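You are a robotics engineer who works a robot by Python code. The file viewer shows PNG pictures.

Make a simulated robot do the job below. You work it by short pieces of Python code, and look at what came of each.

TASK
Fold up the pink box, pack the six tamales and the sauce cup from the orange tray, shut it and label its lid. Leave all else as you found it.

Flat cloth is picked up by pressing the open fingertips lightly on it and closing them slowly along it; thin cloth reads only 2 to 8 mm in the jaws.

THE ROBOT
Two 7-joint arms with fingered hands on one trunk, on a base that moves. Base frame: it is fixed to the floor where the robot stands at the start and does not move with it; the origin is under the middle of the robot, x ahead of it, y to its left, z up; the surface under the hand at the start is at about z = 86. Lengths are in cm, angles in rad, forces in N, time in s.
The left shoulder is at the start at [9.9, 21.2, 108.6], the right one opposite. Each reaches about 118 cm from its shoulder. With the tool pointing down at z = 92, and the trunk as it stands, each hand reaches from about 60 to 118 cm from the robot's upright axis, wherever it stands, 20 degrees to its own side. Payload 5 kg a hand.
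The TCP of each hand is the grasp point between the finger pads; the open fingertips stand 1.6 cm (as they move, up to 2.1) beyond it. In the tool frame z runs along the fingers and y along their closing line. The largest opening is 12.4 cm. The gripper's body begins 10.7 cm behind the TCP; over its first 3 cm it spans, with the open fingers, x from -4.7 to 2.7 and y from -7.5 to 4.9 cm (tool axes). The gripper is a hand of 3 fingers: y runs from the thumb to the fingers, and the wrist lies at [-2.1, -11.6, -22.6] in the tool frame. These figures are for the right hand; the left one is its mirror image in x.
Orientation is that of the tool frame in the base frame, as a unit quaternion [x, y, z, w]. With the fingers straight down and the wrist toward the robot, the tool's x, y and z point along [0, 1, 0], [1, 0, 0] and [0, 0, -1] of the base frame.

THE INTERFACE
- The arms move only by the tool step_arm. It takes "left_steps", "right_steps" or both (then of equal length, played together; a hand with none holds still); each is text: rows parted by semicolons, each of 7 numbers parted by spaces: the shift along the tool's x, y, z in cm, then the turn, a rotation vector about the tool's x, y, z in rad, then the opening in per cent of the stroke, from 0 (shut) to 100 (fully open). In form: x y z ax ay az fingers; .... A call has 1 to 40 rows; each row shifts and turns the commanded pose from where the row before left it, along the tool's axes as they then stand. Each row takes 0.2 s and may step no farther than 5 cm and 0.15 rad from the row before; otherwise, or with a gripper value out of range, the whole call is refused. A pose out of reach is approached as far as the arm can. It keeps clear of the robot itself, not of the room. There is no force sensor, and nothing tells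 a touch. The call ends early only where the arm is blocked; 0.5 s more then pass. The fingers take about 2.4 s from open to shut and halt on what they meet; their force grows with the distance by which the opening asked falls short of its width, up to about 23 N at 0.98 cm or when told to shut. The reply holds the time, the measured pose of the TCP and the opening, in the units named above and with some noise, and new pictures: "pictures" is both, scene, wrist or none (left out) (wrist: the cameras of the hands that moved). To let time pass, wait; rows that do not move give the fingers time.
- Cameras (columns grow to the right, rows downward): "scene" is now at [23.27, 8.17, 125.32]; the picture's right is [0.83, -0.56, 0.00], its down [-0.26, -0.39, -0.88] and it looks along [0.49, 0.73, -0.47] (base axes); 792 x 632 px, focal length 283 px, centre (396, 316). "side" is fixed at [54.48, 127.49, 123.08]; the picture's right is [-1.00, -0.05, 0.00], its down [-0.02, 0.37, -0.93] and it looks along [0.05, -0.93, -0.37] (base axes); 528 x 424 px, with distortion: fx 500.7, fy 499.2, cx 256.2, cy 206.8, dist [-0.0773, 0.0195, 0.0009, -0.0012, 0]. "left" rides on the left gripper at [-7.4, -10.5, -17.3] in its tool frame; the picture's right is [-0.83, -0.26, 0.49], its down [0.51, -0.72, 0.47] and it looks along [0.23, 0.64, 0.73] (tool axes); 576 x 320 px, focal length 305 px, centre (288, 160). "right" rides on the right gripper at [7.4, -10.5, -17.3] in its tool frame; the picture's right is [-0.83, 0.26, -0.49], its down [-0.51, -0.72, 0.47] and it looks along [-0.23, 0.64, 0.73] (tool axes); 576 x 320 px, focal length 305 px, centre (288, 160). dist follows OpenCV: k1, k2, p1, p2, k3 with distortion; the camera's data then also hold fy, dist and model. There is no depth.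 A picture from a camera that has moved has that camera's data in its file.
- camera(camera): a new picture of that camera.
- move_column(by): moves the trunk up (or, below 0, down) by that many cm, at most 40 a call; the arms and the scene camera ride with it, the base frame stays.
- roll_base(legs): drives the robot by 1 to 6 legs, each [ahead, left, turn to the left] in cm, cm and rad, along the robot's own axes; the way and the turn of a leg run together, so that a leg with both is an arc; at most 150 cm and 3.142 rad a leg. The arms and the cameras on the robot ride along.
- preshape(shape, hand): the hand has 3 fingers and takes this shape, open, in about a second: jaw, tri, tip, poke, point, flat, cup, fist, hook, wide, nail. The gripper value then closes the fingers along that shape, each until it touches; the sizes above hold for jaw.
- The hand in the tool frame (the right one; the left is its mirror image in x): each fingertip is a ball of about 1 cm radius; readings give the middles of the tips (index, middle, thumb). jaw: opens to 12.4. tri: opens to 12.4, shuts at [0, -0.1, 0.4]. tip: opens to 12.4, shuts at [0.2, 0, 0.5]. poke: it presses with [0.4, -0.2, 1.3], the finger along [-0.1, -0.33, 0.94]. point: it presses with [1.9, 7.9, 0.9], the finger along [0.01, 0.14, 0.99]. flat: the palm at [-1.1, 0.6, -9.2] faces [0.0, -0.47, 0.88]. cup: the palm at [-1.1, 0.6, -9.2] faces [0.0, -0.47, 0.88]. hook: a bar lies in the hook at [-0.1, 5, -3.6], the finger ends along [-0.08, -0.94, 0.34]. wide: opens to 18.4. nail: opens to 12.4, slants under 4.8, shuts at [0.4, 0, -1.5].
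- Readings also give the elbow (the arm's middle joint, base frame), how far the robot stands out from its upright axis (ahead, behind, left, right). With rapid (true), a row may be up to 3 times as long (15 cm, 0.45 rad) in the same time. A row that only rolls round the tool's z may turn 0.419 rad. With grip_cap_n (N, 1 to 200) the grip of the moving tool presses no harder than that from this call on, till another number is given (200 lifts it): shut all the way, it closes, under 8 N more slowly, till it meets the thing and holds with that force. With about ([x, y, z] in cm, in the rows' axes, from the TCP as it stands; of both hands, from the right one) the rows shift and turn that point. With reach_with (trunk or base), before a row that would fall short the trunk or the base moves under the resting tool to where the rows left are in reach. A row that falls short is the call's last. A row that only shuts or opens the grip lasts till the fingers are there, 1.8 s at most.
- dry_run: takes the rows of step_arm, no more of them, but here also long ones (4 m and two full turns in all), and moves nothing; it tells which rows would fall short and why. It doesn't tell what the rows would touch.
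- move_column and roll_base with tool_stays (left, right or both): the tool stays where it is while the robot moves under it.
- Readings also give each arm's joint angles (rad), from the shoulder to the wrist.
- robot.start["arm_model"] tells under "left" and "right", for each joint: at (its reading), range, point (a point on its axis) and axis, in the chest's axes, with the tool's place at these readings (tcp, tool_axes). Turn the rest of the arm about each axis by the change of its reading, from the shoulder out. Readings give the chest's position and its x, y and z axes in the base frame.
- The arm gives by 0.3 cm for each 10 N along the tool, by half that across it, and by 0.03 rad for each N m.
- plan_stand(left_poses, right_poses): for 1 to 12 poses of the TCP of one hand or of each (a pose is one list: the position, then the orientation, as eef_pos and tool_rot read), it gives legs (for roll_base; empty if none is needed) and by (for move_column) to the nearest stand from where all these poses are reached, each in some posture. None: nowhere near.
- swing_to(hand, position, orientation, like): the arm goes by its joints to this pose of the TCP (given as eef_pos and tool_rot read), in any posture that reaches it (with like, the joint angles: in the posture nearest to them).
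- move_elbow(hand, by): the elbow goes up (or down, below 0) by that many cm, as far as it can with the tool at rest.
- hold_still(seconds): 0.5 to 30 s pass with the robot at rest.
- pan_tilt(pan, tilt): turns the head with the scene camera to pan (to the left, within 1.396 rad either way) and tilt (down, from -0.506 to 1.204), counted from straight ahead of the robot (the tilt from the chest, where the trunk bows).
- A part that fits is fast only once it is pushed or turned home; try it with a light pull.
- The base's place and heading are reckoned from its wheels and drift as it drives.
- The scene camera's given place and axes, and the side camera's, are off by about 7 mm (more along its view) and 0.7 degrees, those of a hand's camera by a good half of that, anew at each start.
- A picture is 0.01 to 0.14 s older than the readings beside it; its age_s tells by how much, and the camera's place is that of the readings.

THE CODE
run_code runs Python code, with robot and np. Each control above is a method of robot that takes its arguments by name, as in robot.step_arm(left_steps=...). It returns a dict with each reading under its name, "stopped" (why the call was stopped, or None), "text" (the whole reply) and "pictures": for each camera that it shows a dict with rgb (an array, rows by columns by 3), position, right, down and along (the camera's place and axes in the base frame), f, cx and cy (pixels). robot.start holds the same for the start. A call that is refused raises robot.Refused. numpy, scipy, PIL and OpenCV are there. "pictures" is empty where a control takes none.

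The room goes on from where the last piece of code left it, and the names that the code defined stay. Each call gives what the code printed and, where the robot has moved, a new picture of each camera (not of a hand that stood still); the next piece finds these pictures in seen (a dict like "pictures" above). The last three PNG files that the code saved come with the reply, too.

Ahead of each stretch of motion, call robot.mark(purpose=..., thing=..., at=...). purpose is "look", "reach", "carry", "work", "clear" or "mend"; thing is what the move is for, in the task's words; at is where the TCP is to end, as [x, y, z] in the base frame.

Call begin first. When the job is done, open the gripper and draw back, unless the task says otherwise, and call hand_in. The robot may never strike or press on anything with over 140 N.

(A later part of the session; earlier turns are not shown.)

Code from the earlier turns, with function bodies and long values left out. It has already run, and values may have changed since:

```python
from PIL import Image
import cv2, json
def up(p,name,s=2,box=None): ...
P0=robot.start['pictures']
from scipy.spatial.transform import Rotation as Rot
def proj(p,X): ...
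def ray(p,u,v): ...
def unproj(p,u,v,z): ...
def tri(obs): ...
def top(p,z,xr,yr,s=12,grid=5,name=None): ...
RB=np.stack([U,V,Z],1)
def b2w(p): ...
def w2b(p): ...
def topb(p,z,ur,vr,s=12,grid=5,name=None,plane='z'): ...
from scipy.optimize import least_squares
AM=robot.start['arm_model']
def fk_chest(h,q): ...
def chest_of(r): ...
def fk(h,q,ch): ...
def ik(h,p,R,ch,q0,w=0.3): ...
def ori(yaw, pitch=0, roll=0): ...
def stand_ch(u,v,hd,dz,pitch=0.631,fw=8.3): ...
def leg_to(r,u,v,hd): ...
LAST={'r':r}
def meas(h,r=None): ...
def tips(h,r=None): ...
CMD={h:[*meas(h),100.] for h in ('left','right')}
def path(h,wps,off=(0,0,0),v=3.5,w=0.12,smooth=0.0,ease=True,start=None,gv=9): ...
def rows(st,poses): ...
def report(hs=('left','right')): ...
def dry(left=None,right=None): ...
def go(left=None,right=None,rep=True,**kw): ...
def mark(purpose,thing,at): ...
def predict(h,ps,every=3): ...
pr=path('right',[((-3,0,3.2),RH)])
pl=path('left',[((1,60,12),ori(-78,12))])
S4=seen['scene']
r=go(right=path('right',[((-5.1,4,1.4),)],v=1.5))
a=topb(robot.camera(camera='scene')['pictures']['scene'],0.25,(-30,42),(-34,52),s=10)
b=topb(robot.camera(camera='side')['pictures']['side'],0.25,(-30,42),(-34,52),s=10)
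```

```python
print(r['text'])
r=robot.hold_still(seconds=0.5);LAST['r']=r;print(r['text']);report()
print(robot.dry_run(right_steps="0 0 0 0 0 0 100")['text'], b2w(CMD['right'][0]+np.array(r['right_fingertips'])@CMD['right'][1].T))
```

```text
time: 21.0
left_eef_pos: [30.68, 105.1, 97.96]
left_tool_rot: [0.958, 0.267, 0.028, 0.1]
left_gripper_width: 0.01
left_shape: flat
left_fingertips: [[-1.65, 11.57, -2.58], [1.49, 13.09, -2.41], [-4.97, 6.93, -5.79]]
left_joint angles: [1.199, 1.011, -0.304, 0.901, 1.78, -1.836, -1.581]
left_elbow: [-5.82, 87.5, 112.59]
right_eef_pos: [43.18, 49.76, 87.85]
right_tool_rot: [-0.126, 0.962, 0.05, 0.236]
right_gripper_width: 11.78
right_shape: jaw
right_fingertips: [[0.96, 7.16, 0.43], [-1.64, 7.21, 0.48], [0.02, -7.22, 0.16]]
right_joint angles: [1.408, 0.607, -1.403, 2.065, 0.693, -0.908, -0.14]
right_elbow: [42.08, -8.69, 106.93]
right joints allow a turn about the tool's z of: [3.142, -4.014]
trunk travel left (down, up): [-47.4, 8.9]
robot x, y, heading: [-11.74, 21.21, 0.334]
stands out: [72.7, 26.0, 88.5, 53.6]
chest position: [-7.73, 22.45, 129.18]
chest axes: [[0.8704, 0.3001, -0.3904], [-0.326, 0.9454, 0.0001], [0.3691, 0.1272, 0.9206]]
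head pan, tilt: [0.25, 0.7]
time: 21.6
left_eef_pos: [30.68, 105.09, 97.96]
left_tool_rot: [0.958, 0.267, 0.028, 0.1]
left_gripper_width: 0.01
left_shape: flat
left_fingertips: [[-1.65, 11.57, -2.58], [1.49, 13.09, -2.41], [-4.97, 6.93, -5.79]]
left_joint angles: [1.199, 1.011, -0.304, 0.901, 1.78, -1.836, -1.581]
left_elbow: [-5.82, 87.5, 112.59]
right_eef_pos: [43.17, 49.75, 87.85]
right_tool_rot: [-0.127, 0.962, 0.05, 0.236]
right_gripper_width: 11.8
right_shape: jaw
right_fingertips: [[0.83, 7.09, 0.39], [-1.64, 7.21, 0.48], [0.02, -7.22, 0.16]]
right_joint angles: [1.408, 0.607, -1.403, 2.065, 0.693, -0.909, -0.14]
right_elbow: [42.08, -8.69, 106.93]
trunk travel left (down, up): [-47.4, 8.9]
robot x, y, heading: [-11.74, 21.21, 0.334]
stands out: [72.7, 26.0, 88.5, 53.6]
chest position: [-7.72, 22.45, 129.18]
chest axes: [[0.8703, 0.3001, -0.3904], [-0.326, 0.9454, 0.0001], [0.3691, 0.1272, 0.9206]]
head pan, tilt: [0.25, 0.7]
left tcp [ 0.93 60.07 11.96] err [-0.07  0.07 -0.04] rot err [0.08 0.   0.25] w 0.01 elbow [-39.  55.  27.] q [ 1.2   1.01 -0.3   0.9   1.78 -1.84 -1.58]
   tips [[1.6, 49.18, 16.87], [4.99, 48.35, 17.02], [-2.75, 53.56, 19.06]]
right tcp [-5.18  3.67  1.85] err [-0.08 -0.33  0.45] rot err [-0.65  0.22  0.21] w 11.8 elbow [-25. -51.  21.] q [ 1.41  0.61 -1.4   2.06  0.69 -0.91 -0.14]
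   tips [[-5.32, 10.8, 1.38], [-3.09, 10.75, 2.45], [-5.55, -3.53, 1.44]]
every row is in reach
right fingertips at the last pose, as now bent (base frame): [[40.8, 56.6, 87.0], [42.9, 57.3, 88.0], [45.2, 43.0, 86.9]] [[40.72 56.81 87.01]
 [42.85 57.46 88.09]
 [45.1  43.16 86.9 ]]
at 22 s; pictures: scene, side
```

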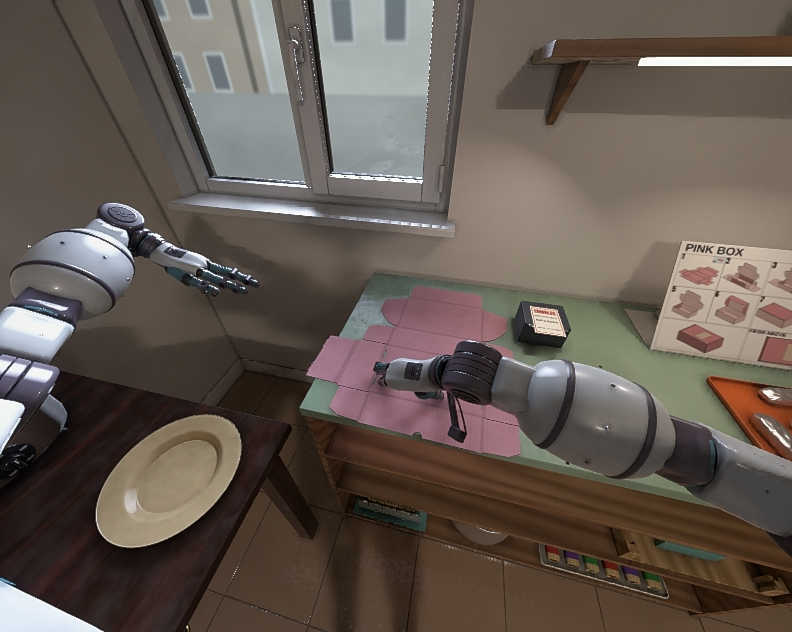

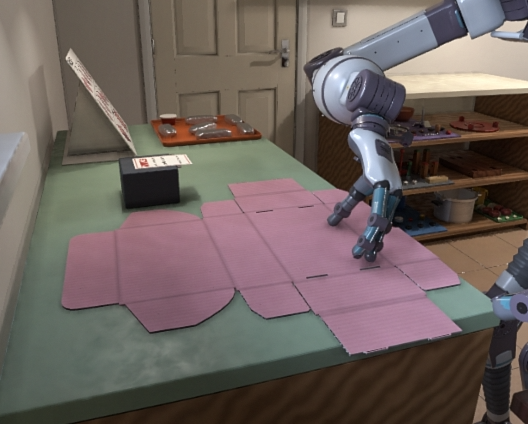

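```python
A_=8.2;B_=13.75;H_=8.3
def Rx(d): return Rot.from_euler('x',d,degrees=True).as_matrix()
def Ry(d): return Rot.from_euler('y',d,degrees=True).as_matrix()
def Rz(d): return Rot.from_euler('z',d,degrees=True).as_matrix()
BOX=dict(u=0.35,v=-0.15,yaw=0,F=0,Bk=0,lid=0,tuck=0,eFL=0,eFR=0,eBL=0,eBR=0,wL=0,wR=0,oL=0,iL=0,oR=0,iR=0)
def frames(b):
    T={};R0=Rz(b['yaw']);p0=np.array([b['u'],b['v'],0.15]);T['floor']=(p0,R0)
    def ch(n,par,o,R): p,Q=T[par];T[n]=(p+Q@np.array(o,float),Q@R)
    ch('F','floor',(-A_,0,0),Ry(b['F']));ch('Bk','floor',(A_,0,0),Ry(-b['Bk']))
    ch('lid','Bk',(H_,0,0),Ry(-b['lid']));ch('tuck','lid',(16,0,0),Ry(-b['tuck']))
    for s,n in ((1,'L'),(-1,'R')):
        ch('eF'+n,'F',(0,s*13.45,0),Rx(s*b['eF'+n]));ch('eB'+n,'Bk',(0,s*13.45,0),Rx(s*b['eB'+n]))
        ch('w'+n,'lid',(0,s*12.55,0),Rx(s*b['w'+n]))
        ch('o'+n,'floor',(0,s*B_,0),Rx(s*b['o'+n]));ch('s'+n,'o'+n,(0,s*H_,0),Rx(s*b['i'+n]/2));ch('i'+n,'s'+n,(0,s*0.85,0),Rx(s*b['i'+n]/2))
    return T
POLY={'floor':[(-A_,-B_),(A_,-B_),(A_,B_),(-A_,B_)],'F':[(0,-13.45),(-H_,-13.45),(-H_,-1),(-H_+1,0),(-H_,1),(-H_,13.45),(0,13.45)],'Bk':[(0,-13.45),(H_,-13.45),(H_,13.45),(0,13.45)],
'lid':[(0,-12.55),(16,-12.55),(16,12.55),(0,12.55)],'tuck':[(0,-12.2),(6.7,-12.2),(7.7,-11),(7.7,11),(6.7,12.2),(0,12.2)]}
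for s,n in ((1,'L'),(-1,'R')):
    e=[(0.25,0),(0.25,7.7),(6.6,7.7),(7.6,5.3),(8,0)]
    POLY['eB'+n]=[(a,s*c) for a,c in e];POLY['eF'+n]=[(-a,s*c) for a,c in e]
    POLY['w'+n]=[(a,s*c) for a,c in [(0.2,0),(0.7,2),(2.8,4.6),(7,7.5),(12.5,7.5),(15.3,0)]]
    POLY['o'+n]=[(-A_,0),(A_,0),(A_,s*H_),(-A_,s*H_)];POLY['s'+n]=[(-7.9,0),(7.9,0),(7.9,s*.85),(-7.9,s*.85)];POLY['i'+n]=[(-7.9,0),(7.9,0),(7.6,s*8.15),(-7.6,s*8.15)]
def bp(b,n,pt):
    p,R=frames(b)[n];pt=list(pt)+[0]*(3-len(pt));return p+R@np.array(pt,float)
def overlay(p,b=None,box=None,s=3,pts=(),only=None,name=None,col=(0,255,255)):
    im=p['rgb'];box=box or (0,0,im.shape[1],im.shape[0])
    im=cv2.resize(np.ascontiguousarray(im[box[1]:box[3],box[0]:box[2]]),None,fx=s,fy=s,interpolation=cv2.INTER_CUBIC)
    f=lambda X:(proj(p,b2w(X))-np.array(box[:2])+0.5)*s-0.5
    if b:
        T=frames(b);o=im.copy()
        for n,pl_ in POLY.items():
            if only and n not in only: continue
            X=T[n][0]+np.c_[np.array(pl_),np.zeros(len(pl_))]@T[n][1].T;q=f(X)
            if np.abs(q).max()<8000: cv2.polylines(o,[(q*8).astype(np.int32)],True,col,1,cv2.LINE_AA,3)
        im=cv2.addWeighted(im,0.45,o,0.55,0)
    for X in pts:
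        q=f(np.array(X,float));cv2.drawMarker(im,(int(q[0]),int(q[1])),(255,255,0),cv2.MARKER_CROSS,9,1)
    if name: Image.fromarray(im).save(name)
    return im
# side camera: refit its pose to the blank
D0=P0['side']
ob=[(('floor',(-A_,-B_)),(972,612)),(('floor',(A_,-B_)),(733,638)),(('floor',(A_,B_)),(878,846)),(('floor',(-A_,B_)),(1186,797)),(('iR',(-7.6,-8.15)),(877,536)),(('iR',(7.6,-8.15)),(683,553)),(('iL',(-7.6,8.15)),(1386,993)),(('iL',(7.6,8.15)),(1050,1065)),(('lid',(16,12.55)),(358,908)),(('lid',(16,-12.55)),(345,690)),(('wL',(12.5,7.5)),(449,994)),(('lid',(0,12.55)),(703,864)),(('lid',(0,-12.55)),(606,656))]
def camfix(p,x):
    q=dict(p);R=Rot.from_rotvec(x[3:]).as_matrix();q['position']=p['position']+x[:3]
    for k in ('right','down','along'): q[k]=R@p[k]
    return q
def res(x):
    q=camfix(D0,x);return np.r_[np.concatenate([proj(q,b2w(bp(BOX,*m)+[0,0,0.1]))-(np.array(px)/3-.33) for m,px in ob]),x[:3]/1.0,x[3:]/0.02]
s_=least_squares(res,np.zeros(6));XS=s_.x;print(XS*[1,1,1,57,57,57],s_.fun)
def side(): return camfix(robot.camera(camera='side')['pictures']['side'],XS)
def cam(n): return side() if n=='side' else robot.camera(camera=n)['pictures'][n]
overlay(cam('side'),BOX,(30,130,528,424),3,tips('right'),name='a.png');overlay(cam('scene'),BOX,(280,260,590,480),4,tips('right'),name='b.png')
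for k in (0,20,-20):
    R=ori(-90,55)@Ry(k)
    for p in [(0,29,0),(-9.5,46,4)]:
        ch=chest_of(LAST['r']);q,e,m=ik('left',b2w(p),RB@R,ch,np.array(LAST['r']['left_joint angles']))
        print(k,p,q,round(e,2),round(m,2),'elbow',w2b(fk('left',q,ch)[2][3]).round(0),'wr',w2b(fk('left',q,ch)[2][5]).round(0))
```

```text
[ 0.23 -1.1  -0.4  -0.   -0.32  0.09] [-0.29 -0.2   0.33 -0.01  0.48  0.06 -0.94  0.59 -0.46 -0.48  0.03  0.02  0.32  0.18 -0.43 -0.09 -0.61  0.7  -0.18 -0.18  0.16 -0.13  0.52 -1.61  1.1   1.16
  0.23 -1.1  -0.4  -0.   -0.28  0.08]
0 (0, 29, 0) [ 0.84  0.62 -0.13  1.05  2.21 -1.78 -1.62] 0.0 0.23 elbow [-40.  43.   9.] wr [ 2. 54.  3.]
0 (-9.5, 46, 4) [ 0.74  0.83  0.01  0.99  2.34 -2.   -1.63] 0.0 0.01 elbow [-46.  51.  13.] wr [-7. 71.  7.]
20 (0, 29, 0) [ 0.62  0.58  0.1   1.31  2.17 -1.52 -1.73] 0.01 0.49 elbow [-48.  42.   4.] wr [-6. 54.  3.]
20 (-9.5, 46, 4) [ 0.51  0.72  0.35  1.22  2.26 -1.78 -1.7 ] 0.01 0.22 elbow [-53.  48.   8.] wr [-15.  71.   7.]
-20 (0, 29, 0) [ 1.16  0.65 -0.65  0.71  2.43 -2.01 -1.63] 0.02 0.0 elbow [-31.  43.  16.] wr [10. 52.  2.]
-20 (-9.5, 46, 4) [ 1.24  1.06 -1.18  0.87  2.86 -2.01 -1.83] 2.33 0.0 elbow [-40.  56.  26.] wr [-2. 68.  8.]
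at 24 s; pictures: a.png, b.png
```

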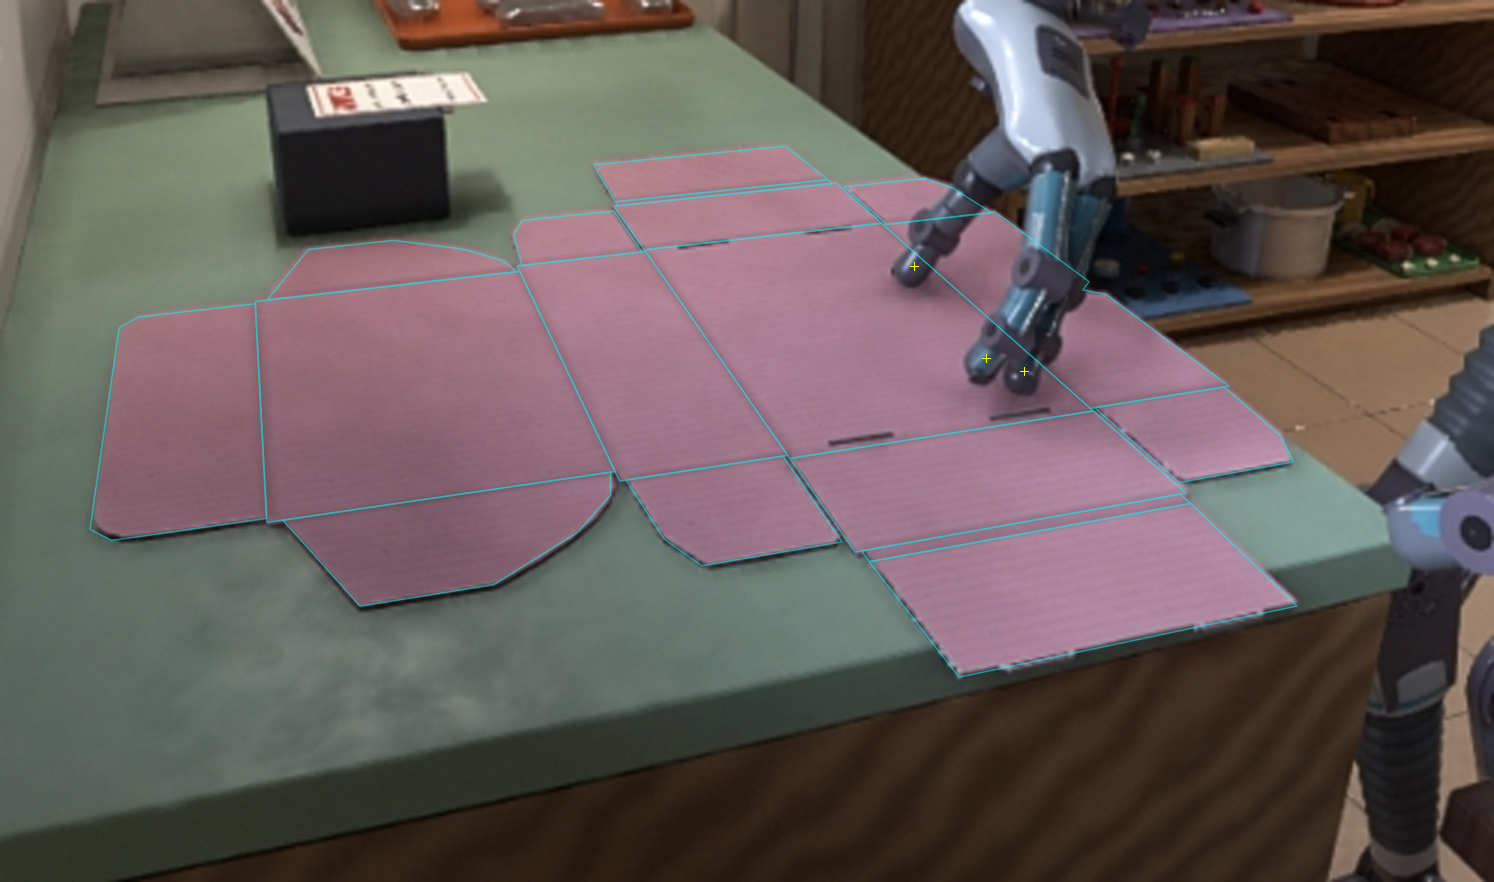

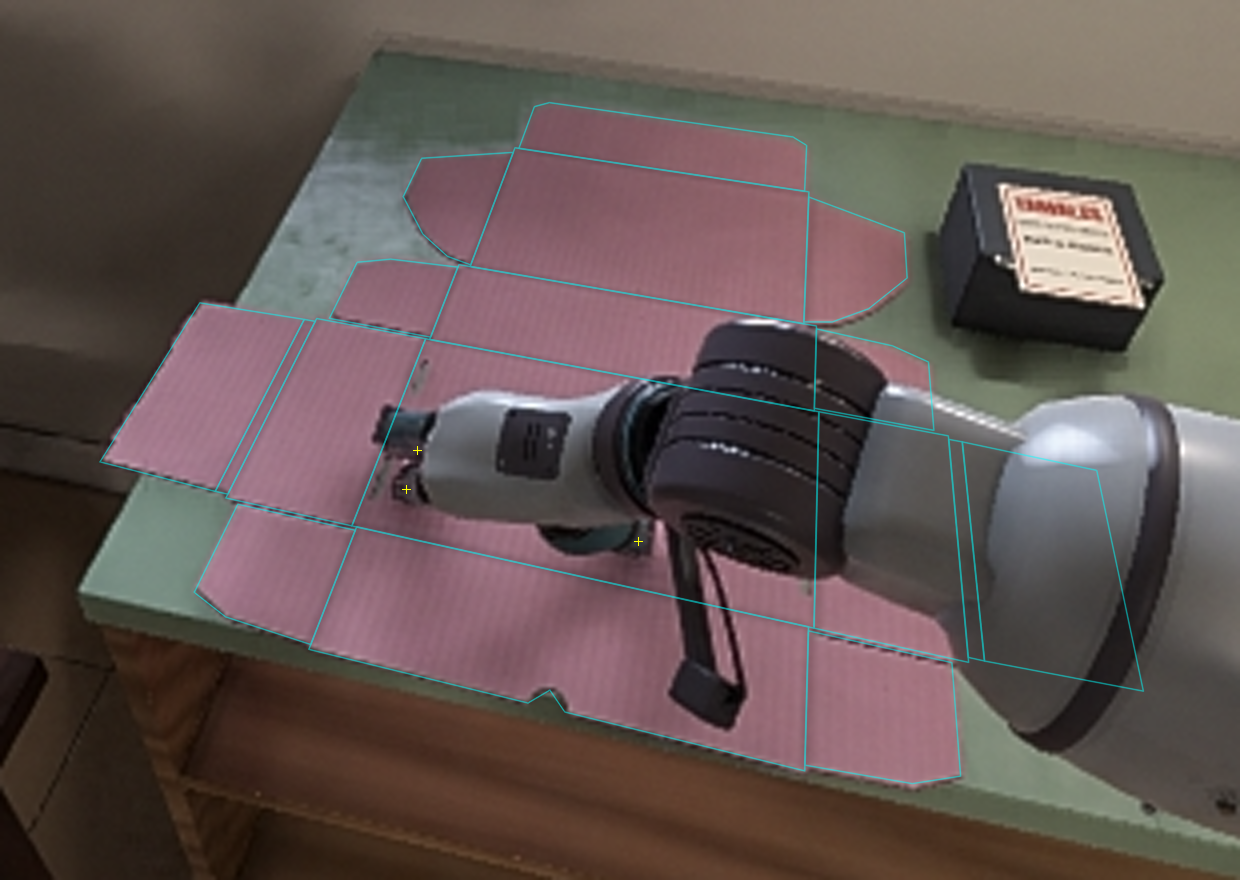

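```python
def arm_low(h,q,ch):
    p,R,pts=fk(h,q,ch);a=pts[4];m=AM[h]
    # forearm axis
    Rr=np.eye(3)
    for i in range(4): ax=np.array(m['axis'][i]);Rr=Rr@Rot.from_rotvec(ax/np.linalg.norm(ax)*(q[i]-m['at'][i])).as_matrix()
    d=-ch[1]@Rr@np.array(m['axis'][4]);L=(pts[5]-a)@d
    return w2b(a+d*(L-14)),w2b(pts[3]),w2b(pts[5])
def predict(h,ps,every=3):
    r=LAST['r'];q=np.array(r[h+'_joint angles']);ch=chest_of(r)
    for i,(p,R,g) in enumerate(ps):
        q,e,m=ik(h,b2w(p),RB@R,ch,q)
        if i%every==0 or i==len(ps)-1: print(i,p.round(1),q,'e %.2f m %.2f'%(e,m),'bulb,elb,wr',*[x.round(0) for x in arm_low(h,q,ch)])
def thumb(g): return np.array([0,-(1.1+6.1*g/100),0.3])
RP=ori(-90,50)@Ry(18)
tcp=lambda t,R,g:np.array(t,float)-R@thumb(g)
pl=path('left',[(tcp((-4.3,37,-0.5),RP,50),RP,50),(tcp((-4.3,33.8,-2.6),RP,50),)],smooth=0.7)
predict('left',pl)
mark('reach','pink box left flap',pl[-1][0])
r=robot.preshape(shape='jaw',hand='left');LAST['r']=r
r=go(left=pl);print(r['left_fingertips'])
def look(b=True,sb=(30,130,528,424),cb=(200,240,590,500),hs=('left','right'),only=None):
    global SD,SC
    pts=[t for h in hs for t in tips(h)];SD=cam('side');SC=cam('scene')
    overlay(SD,BOX if b else None,sb,3,pts,name='a.png',only=only);overlay(SC,BOX if b else None,cb,4,pts,name='b.png',only=only)
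look(False)
```

```text
0 [ 0.8 58.9 11.6] [ 1.16  1.01 -0.28  0.93  1.82 -1.82 -1.57] e 0.00 m 0.19 bulb,elb,wr [-13.  70.  28.] [-40.  56.  26.] [-1. 76. 31.]
3 [-1.1 50.3  8.5] [ 0.85  0.98 -0.08  1.16  2.04 -1.68 -1.56] e 0.00 m 0.33 bulb,elb,wr [-18.  67.  22.] [-46.  55.  20.] [-4. 71. 24.]
6 [-3.1 40.7  5.1] [ 0.62  0.85  0.06  1.33  2.18 -1.56 -1.62] e 0.00 m 0.44 bulb,elb,wr [-21.  61.  13.] [-50.  52.  12.] [-8. 64. 14.]
9 [-4.4 32.4  1.4] [ 0.52  0.71  0.09  1.41  2.22 -1.5  -1.71] e 0.00 m 0.51 bulb,elb,wr [-23.  54.   6.] [-52.  47.   7.] [-9. 57.  7.]
10 [-4.4 31.4  0.8] [ 0.52  0.69  0.09  1.42  2.21 -1.49 -1.71] e 0.00 m 0.52 bulb,elb,wr [-23.  53.   5.] [-53.  46.   6.] [-9. 56.  6.]
left tcp [-4.42 31.16  0.79] err [-0.03 -0.19  0.03] rot err [0.04 0.23 0.13] w 6.09 elbow [-53.  47.   7.] q [ 0.51  0.72  0.05  1.43  2.24 -1.46 -1.72]
   tips [[-5.01, 28.0, 3.4], [-2.82, 28.52, 3.88], [-4.29, 33.56, -2.77]]
[[-0.8, 4.03, 0.52], [1.5, 4.07, 0.52], [0.01, -4.27, 0.48]]
at 28 s; pictures: scene, right, left, side, a.png, b.png
```

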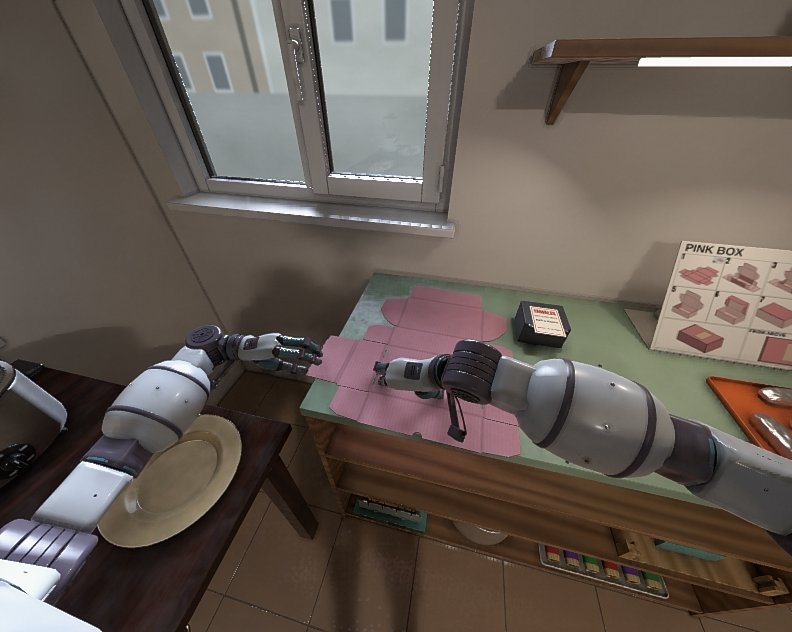

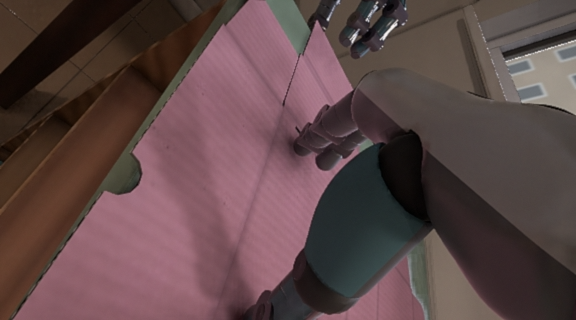

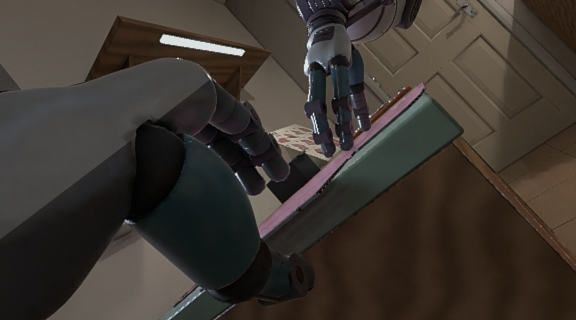

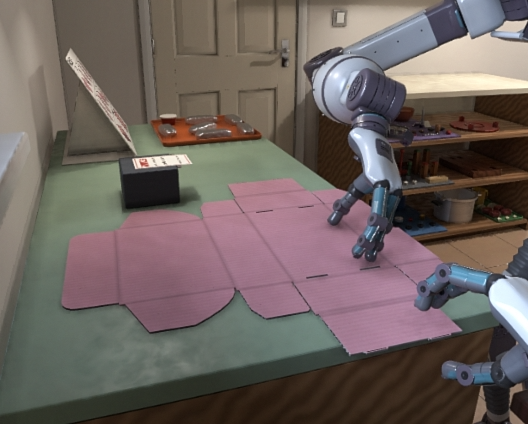

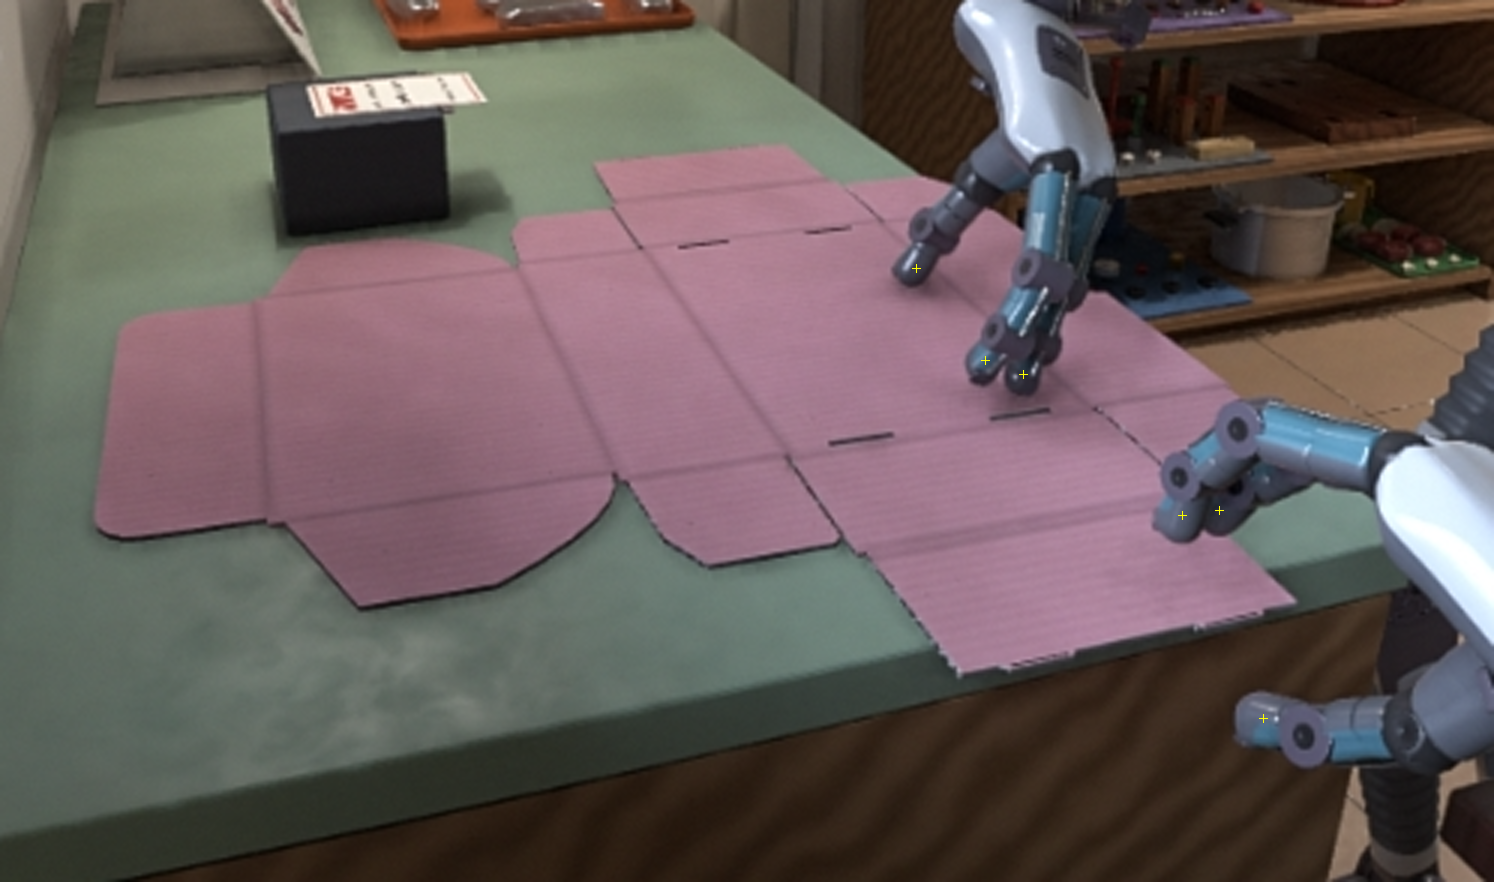

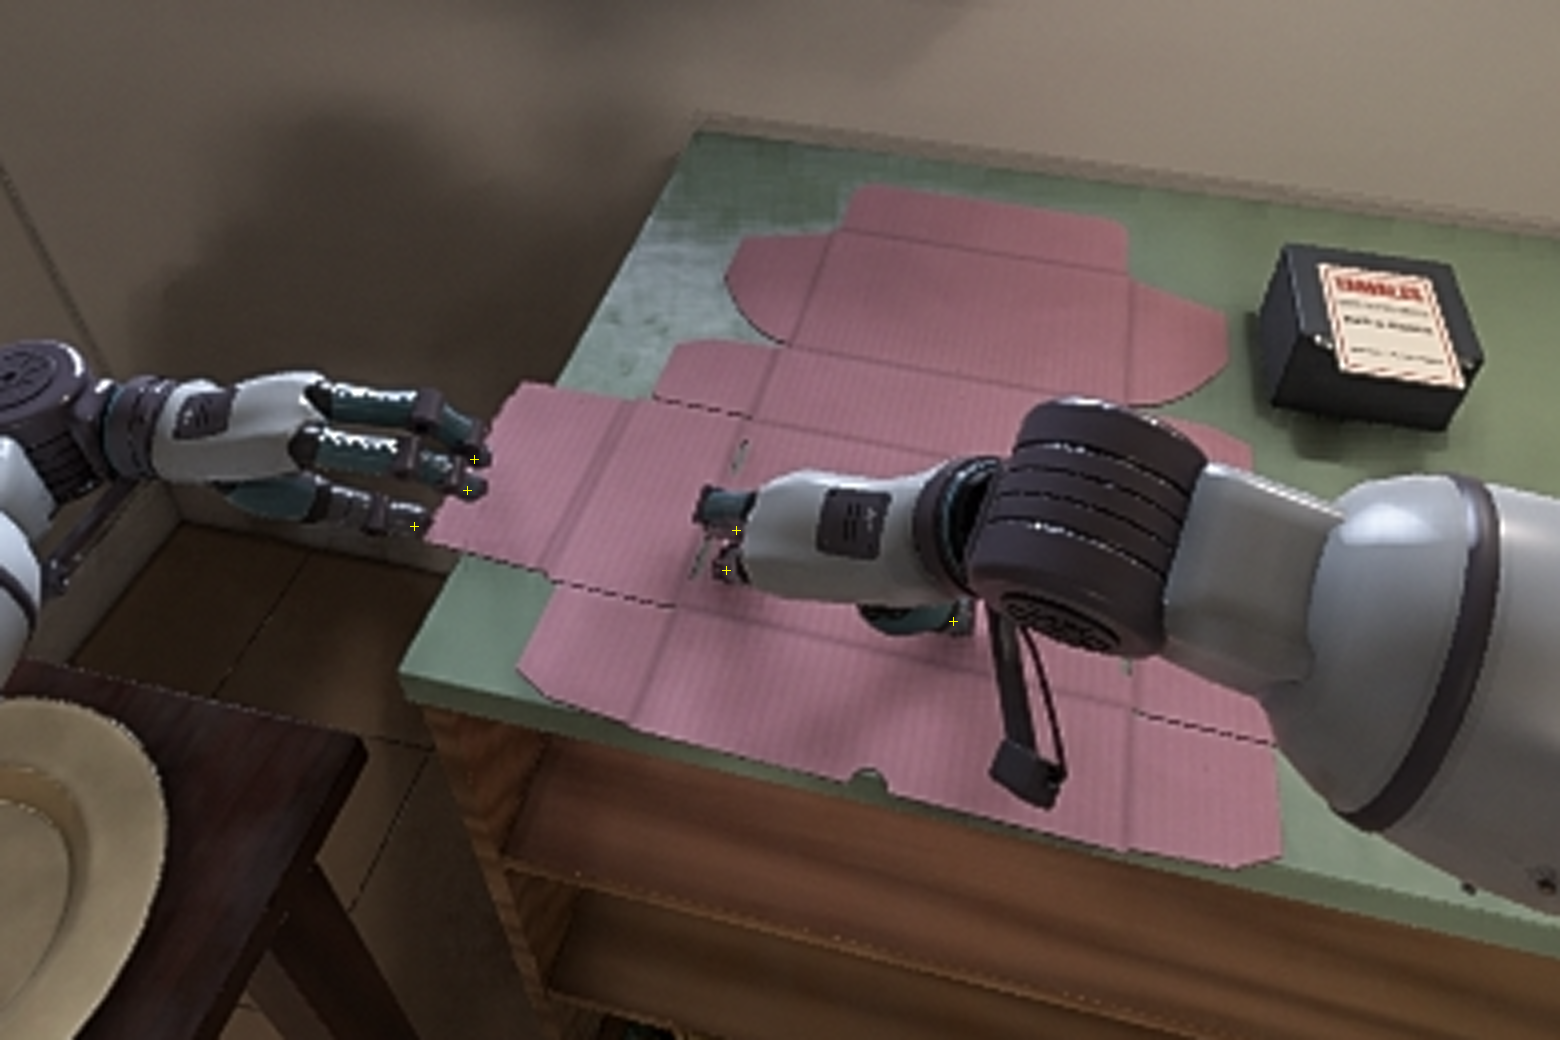

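```python
pl=path('left',[(tcp((-4.3,30.25,-2.3),RP,50),),(tcp((-4.3,30.1,1.7),RP,50),),(tcp((-4.3,28.7,3.0),RP,35),RP,35)],v=1.6,smooth=0.3)
mark('reach','pink box left flap',pl[-1][0])
r=go(left=pl)
look(False)
```

```text
left tcp [-4.37 26.79  5.77] err [ 0.02 -0.05  0.11] rot err [0.04 0.23 0.13] w 3.84 elbow [-53.  47.   7.] q [ 0.5   0.72  0.06  1.59  2.23 -1.36 -1.6 ]
   tips [[-4.98, 24.66, 7.34], [-2.8, 24.9, 8.09], [-4.5, 28.08, 3.78]]
at 31 s; pictures: scene, left, side, a.png, b.png
```

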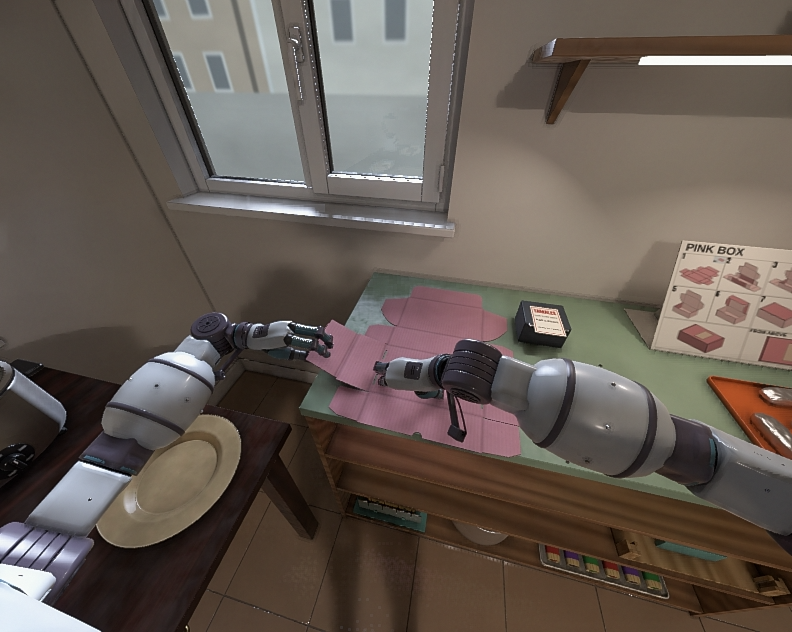

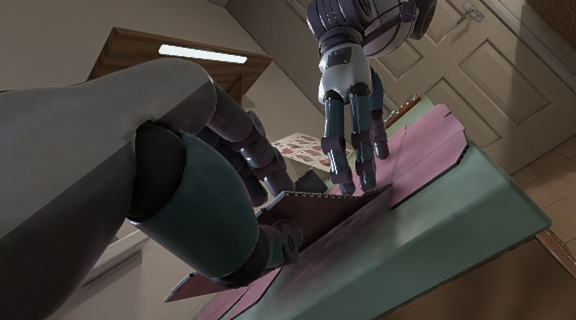

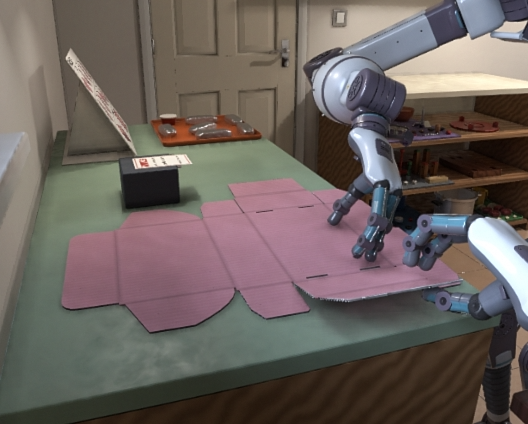

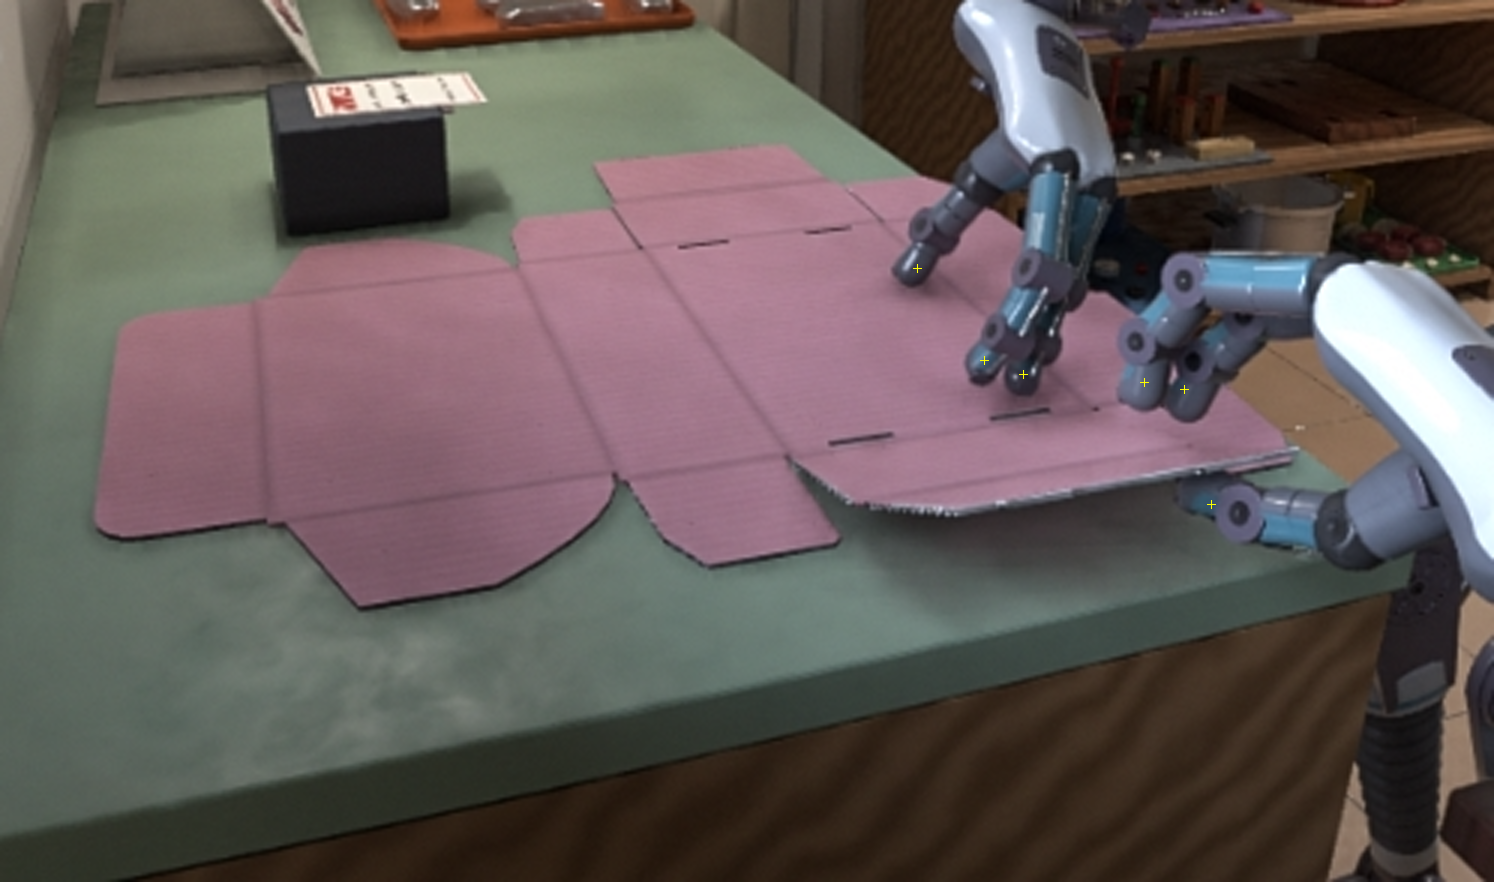

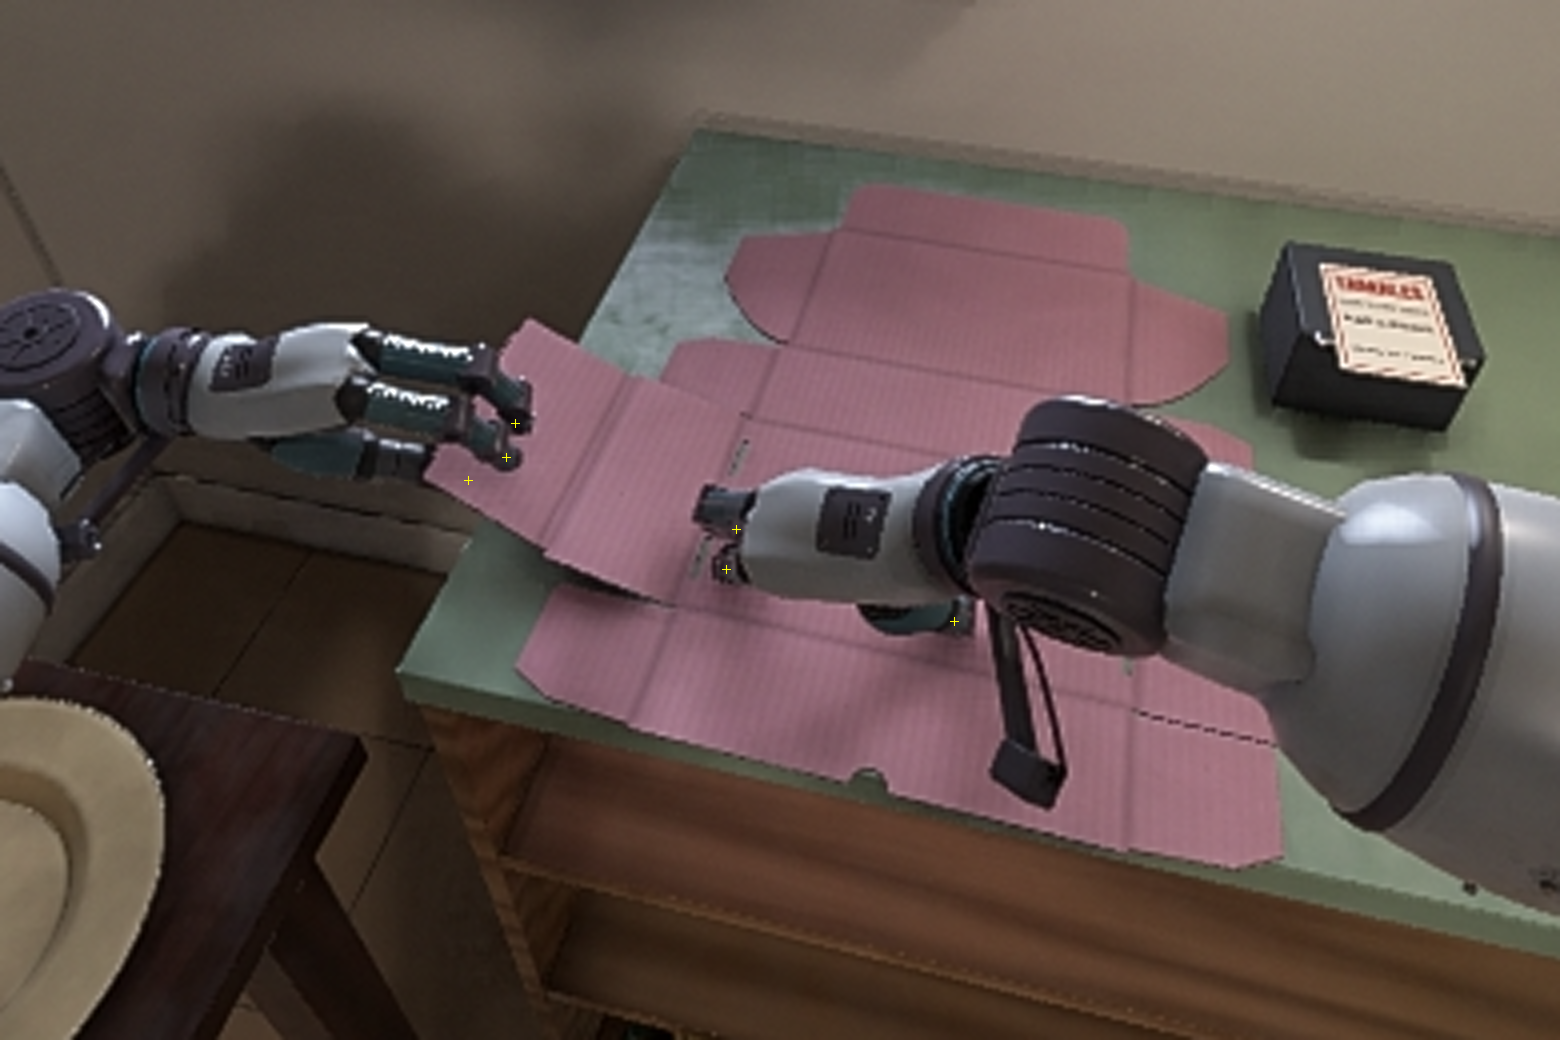

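```python
pl=path('left',[((-4.4,27.4,4.7),None,0)],gv=7);pl+= [pl[-1]]*2
pr=path('right',[((-5.1,4,3.2),)],v=0.8)
mark('reach','pink box left flap',pl[-1][0])
r=go(left=pl,right=pr,grip_cap_n=12)
look(False)
```

```text
left tcp [-4.32 27.39  4.68] err [ 0.08 -0.01 -0.02] rot err [-0.04  0.44  0.02] w 1.02 elbow [-53.  47.   7.] q [ 0.5   0.72  0.06  1.56  2.23 -1.38 -1.63]
   tips [[-5.0, 26.01, 5.27], [-2.81, 26.75, 5.75], [-4.43, 27.93, 3.87]]
right tcp [-5.01  3.82  3.07] err [ 0.09 -0.18 -0.13] rot err [-0.13  0.13 -0.01] w 11.91 elbow [-25. -51.  22.] q [ 1.43  0.61 -1.4   2.08  0.71 -0.92 -0.13]
   tips [[-5.19, 10.93, 2.61], [-2.9, 10.89, 3.74], [-5.33, -3.36, 2.67]]
at 34 s; pictures: scene, right, left, side, a.png, b.png
```

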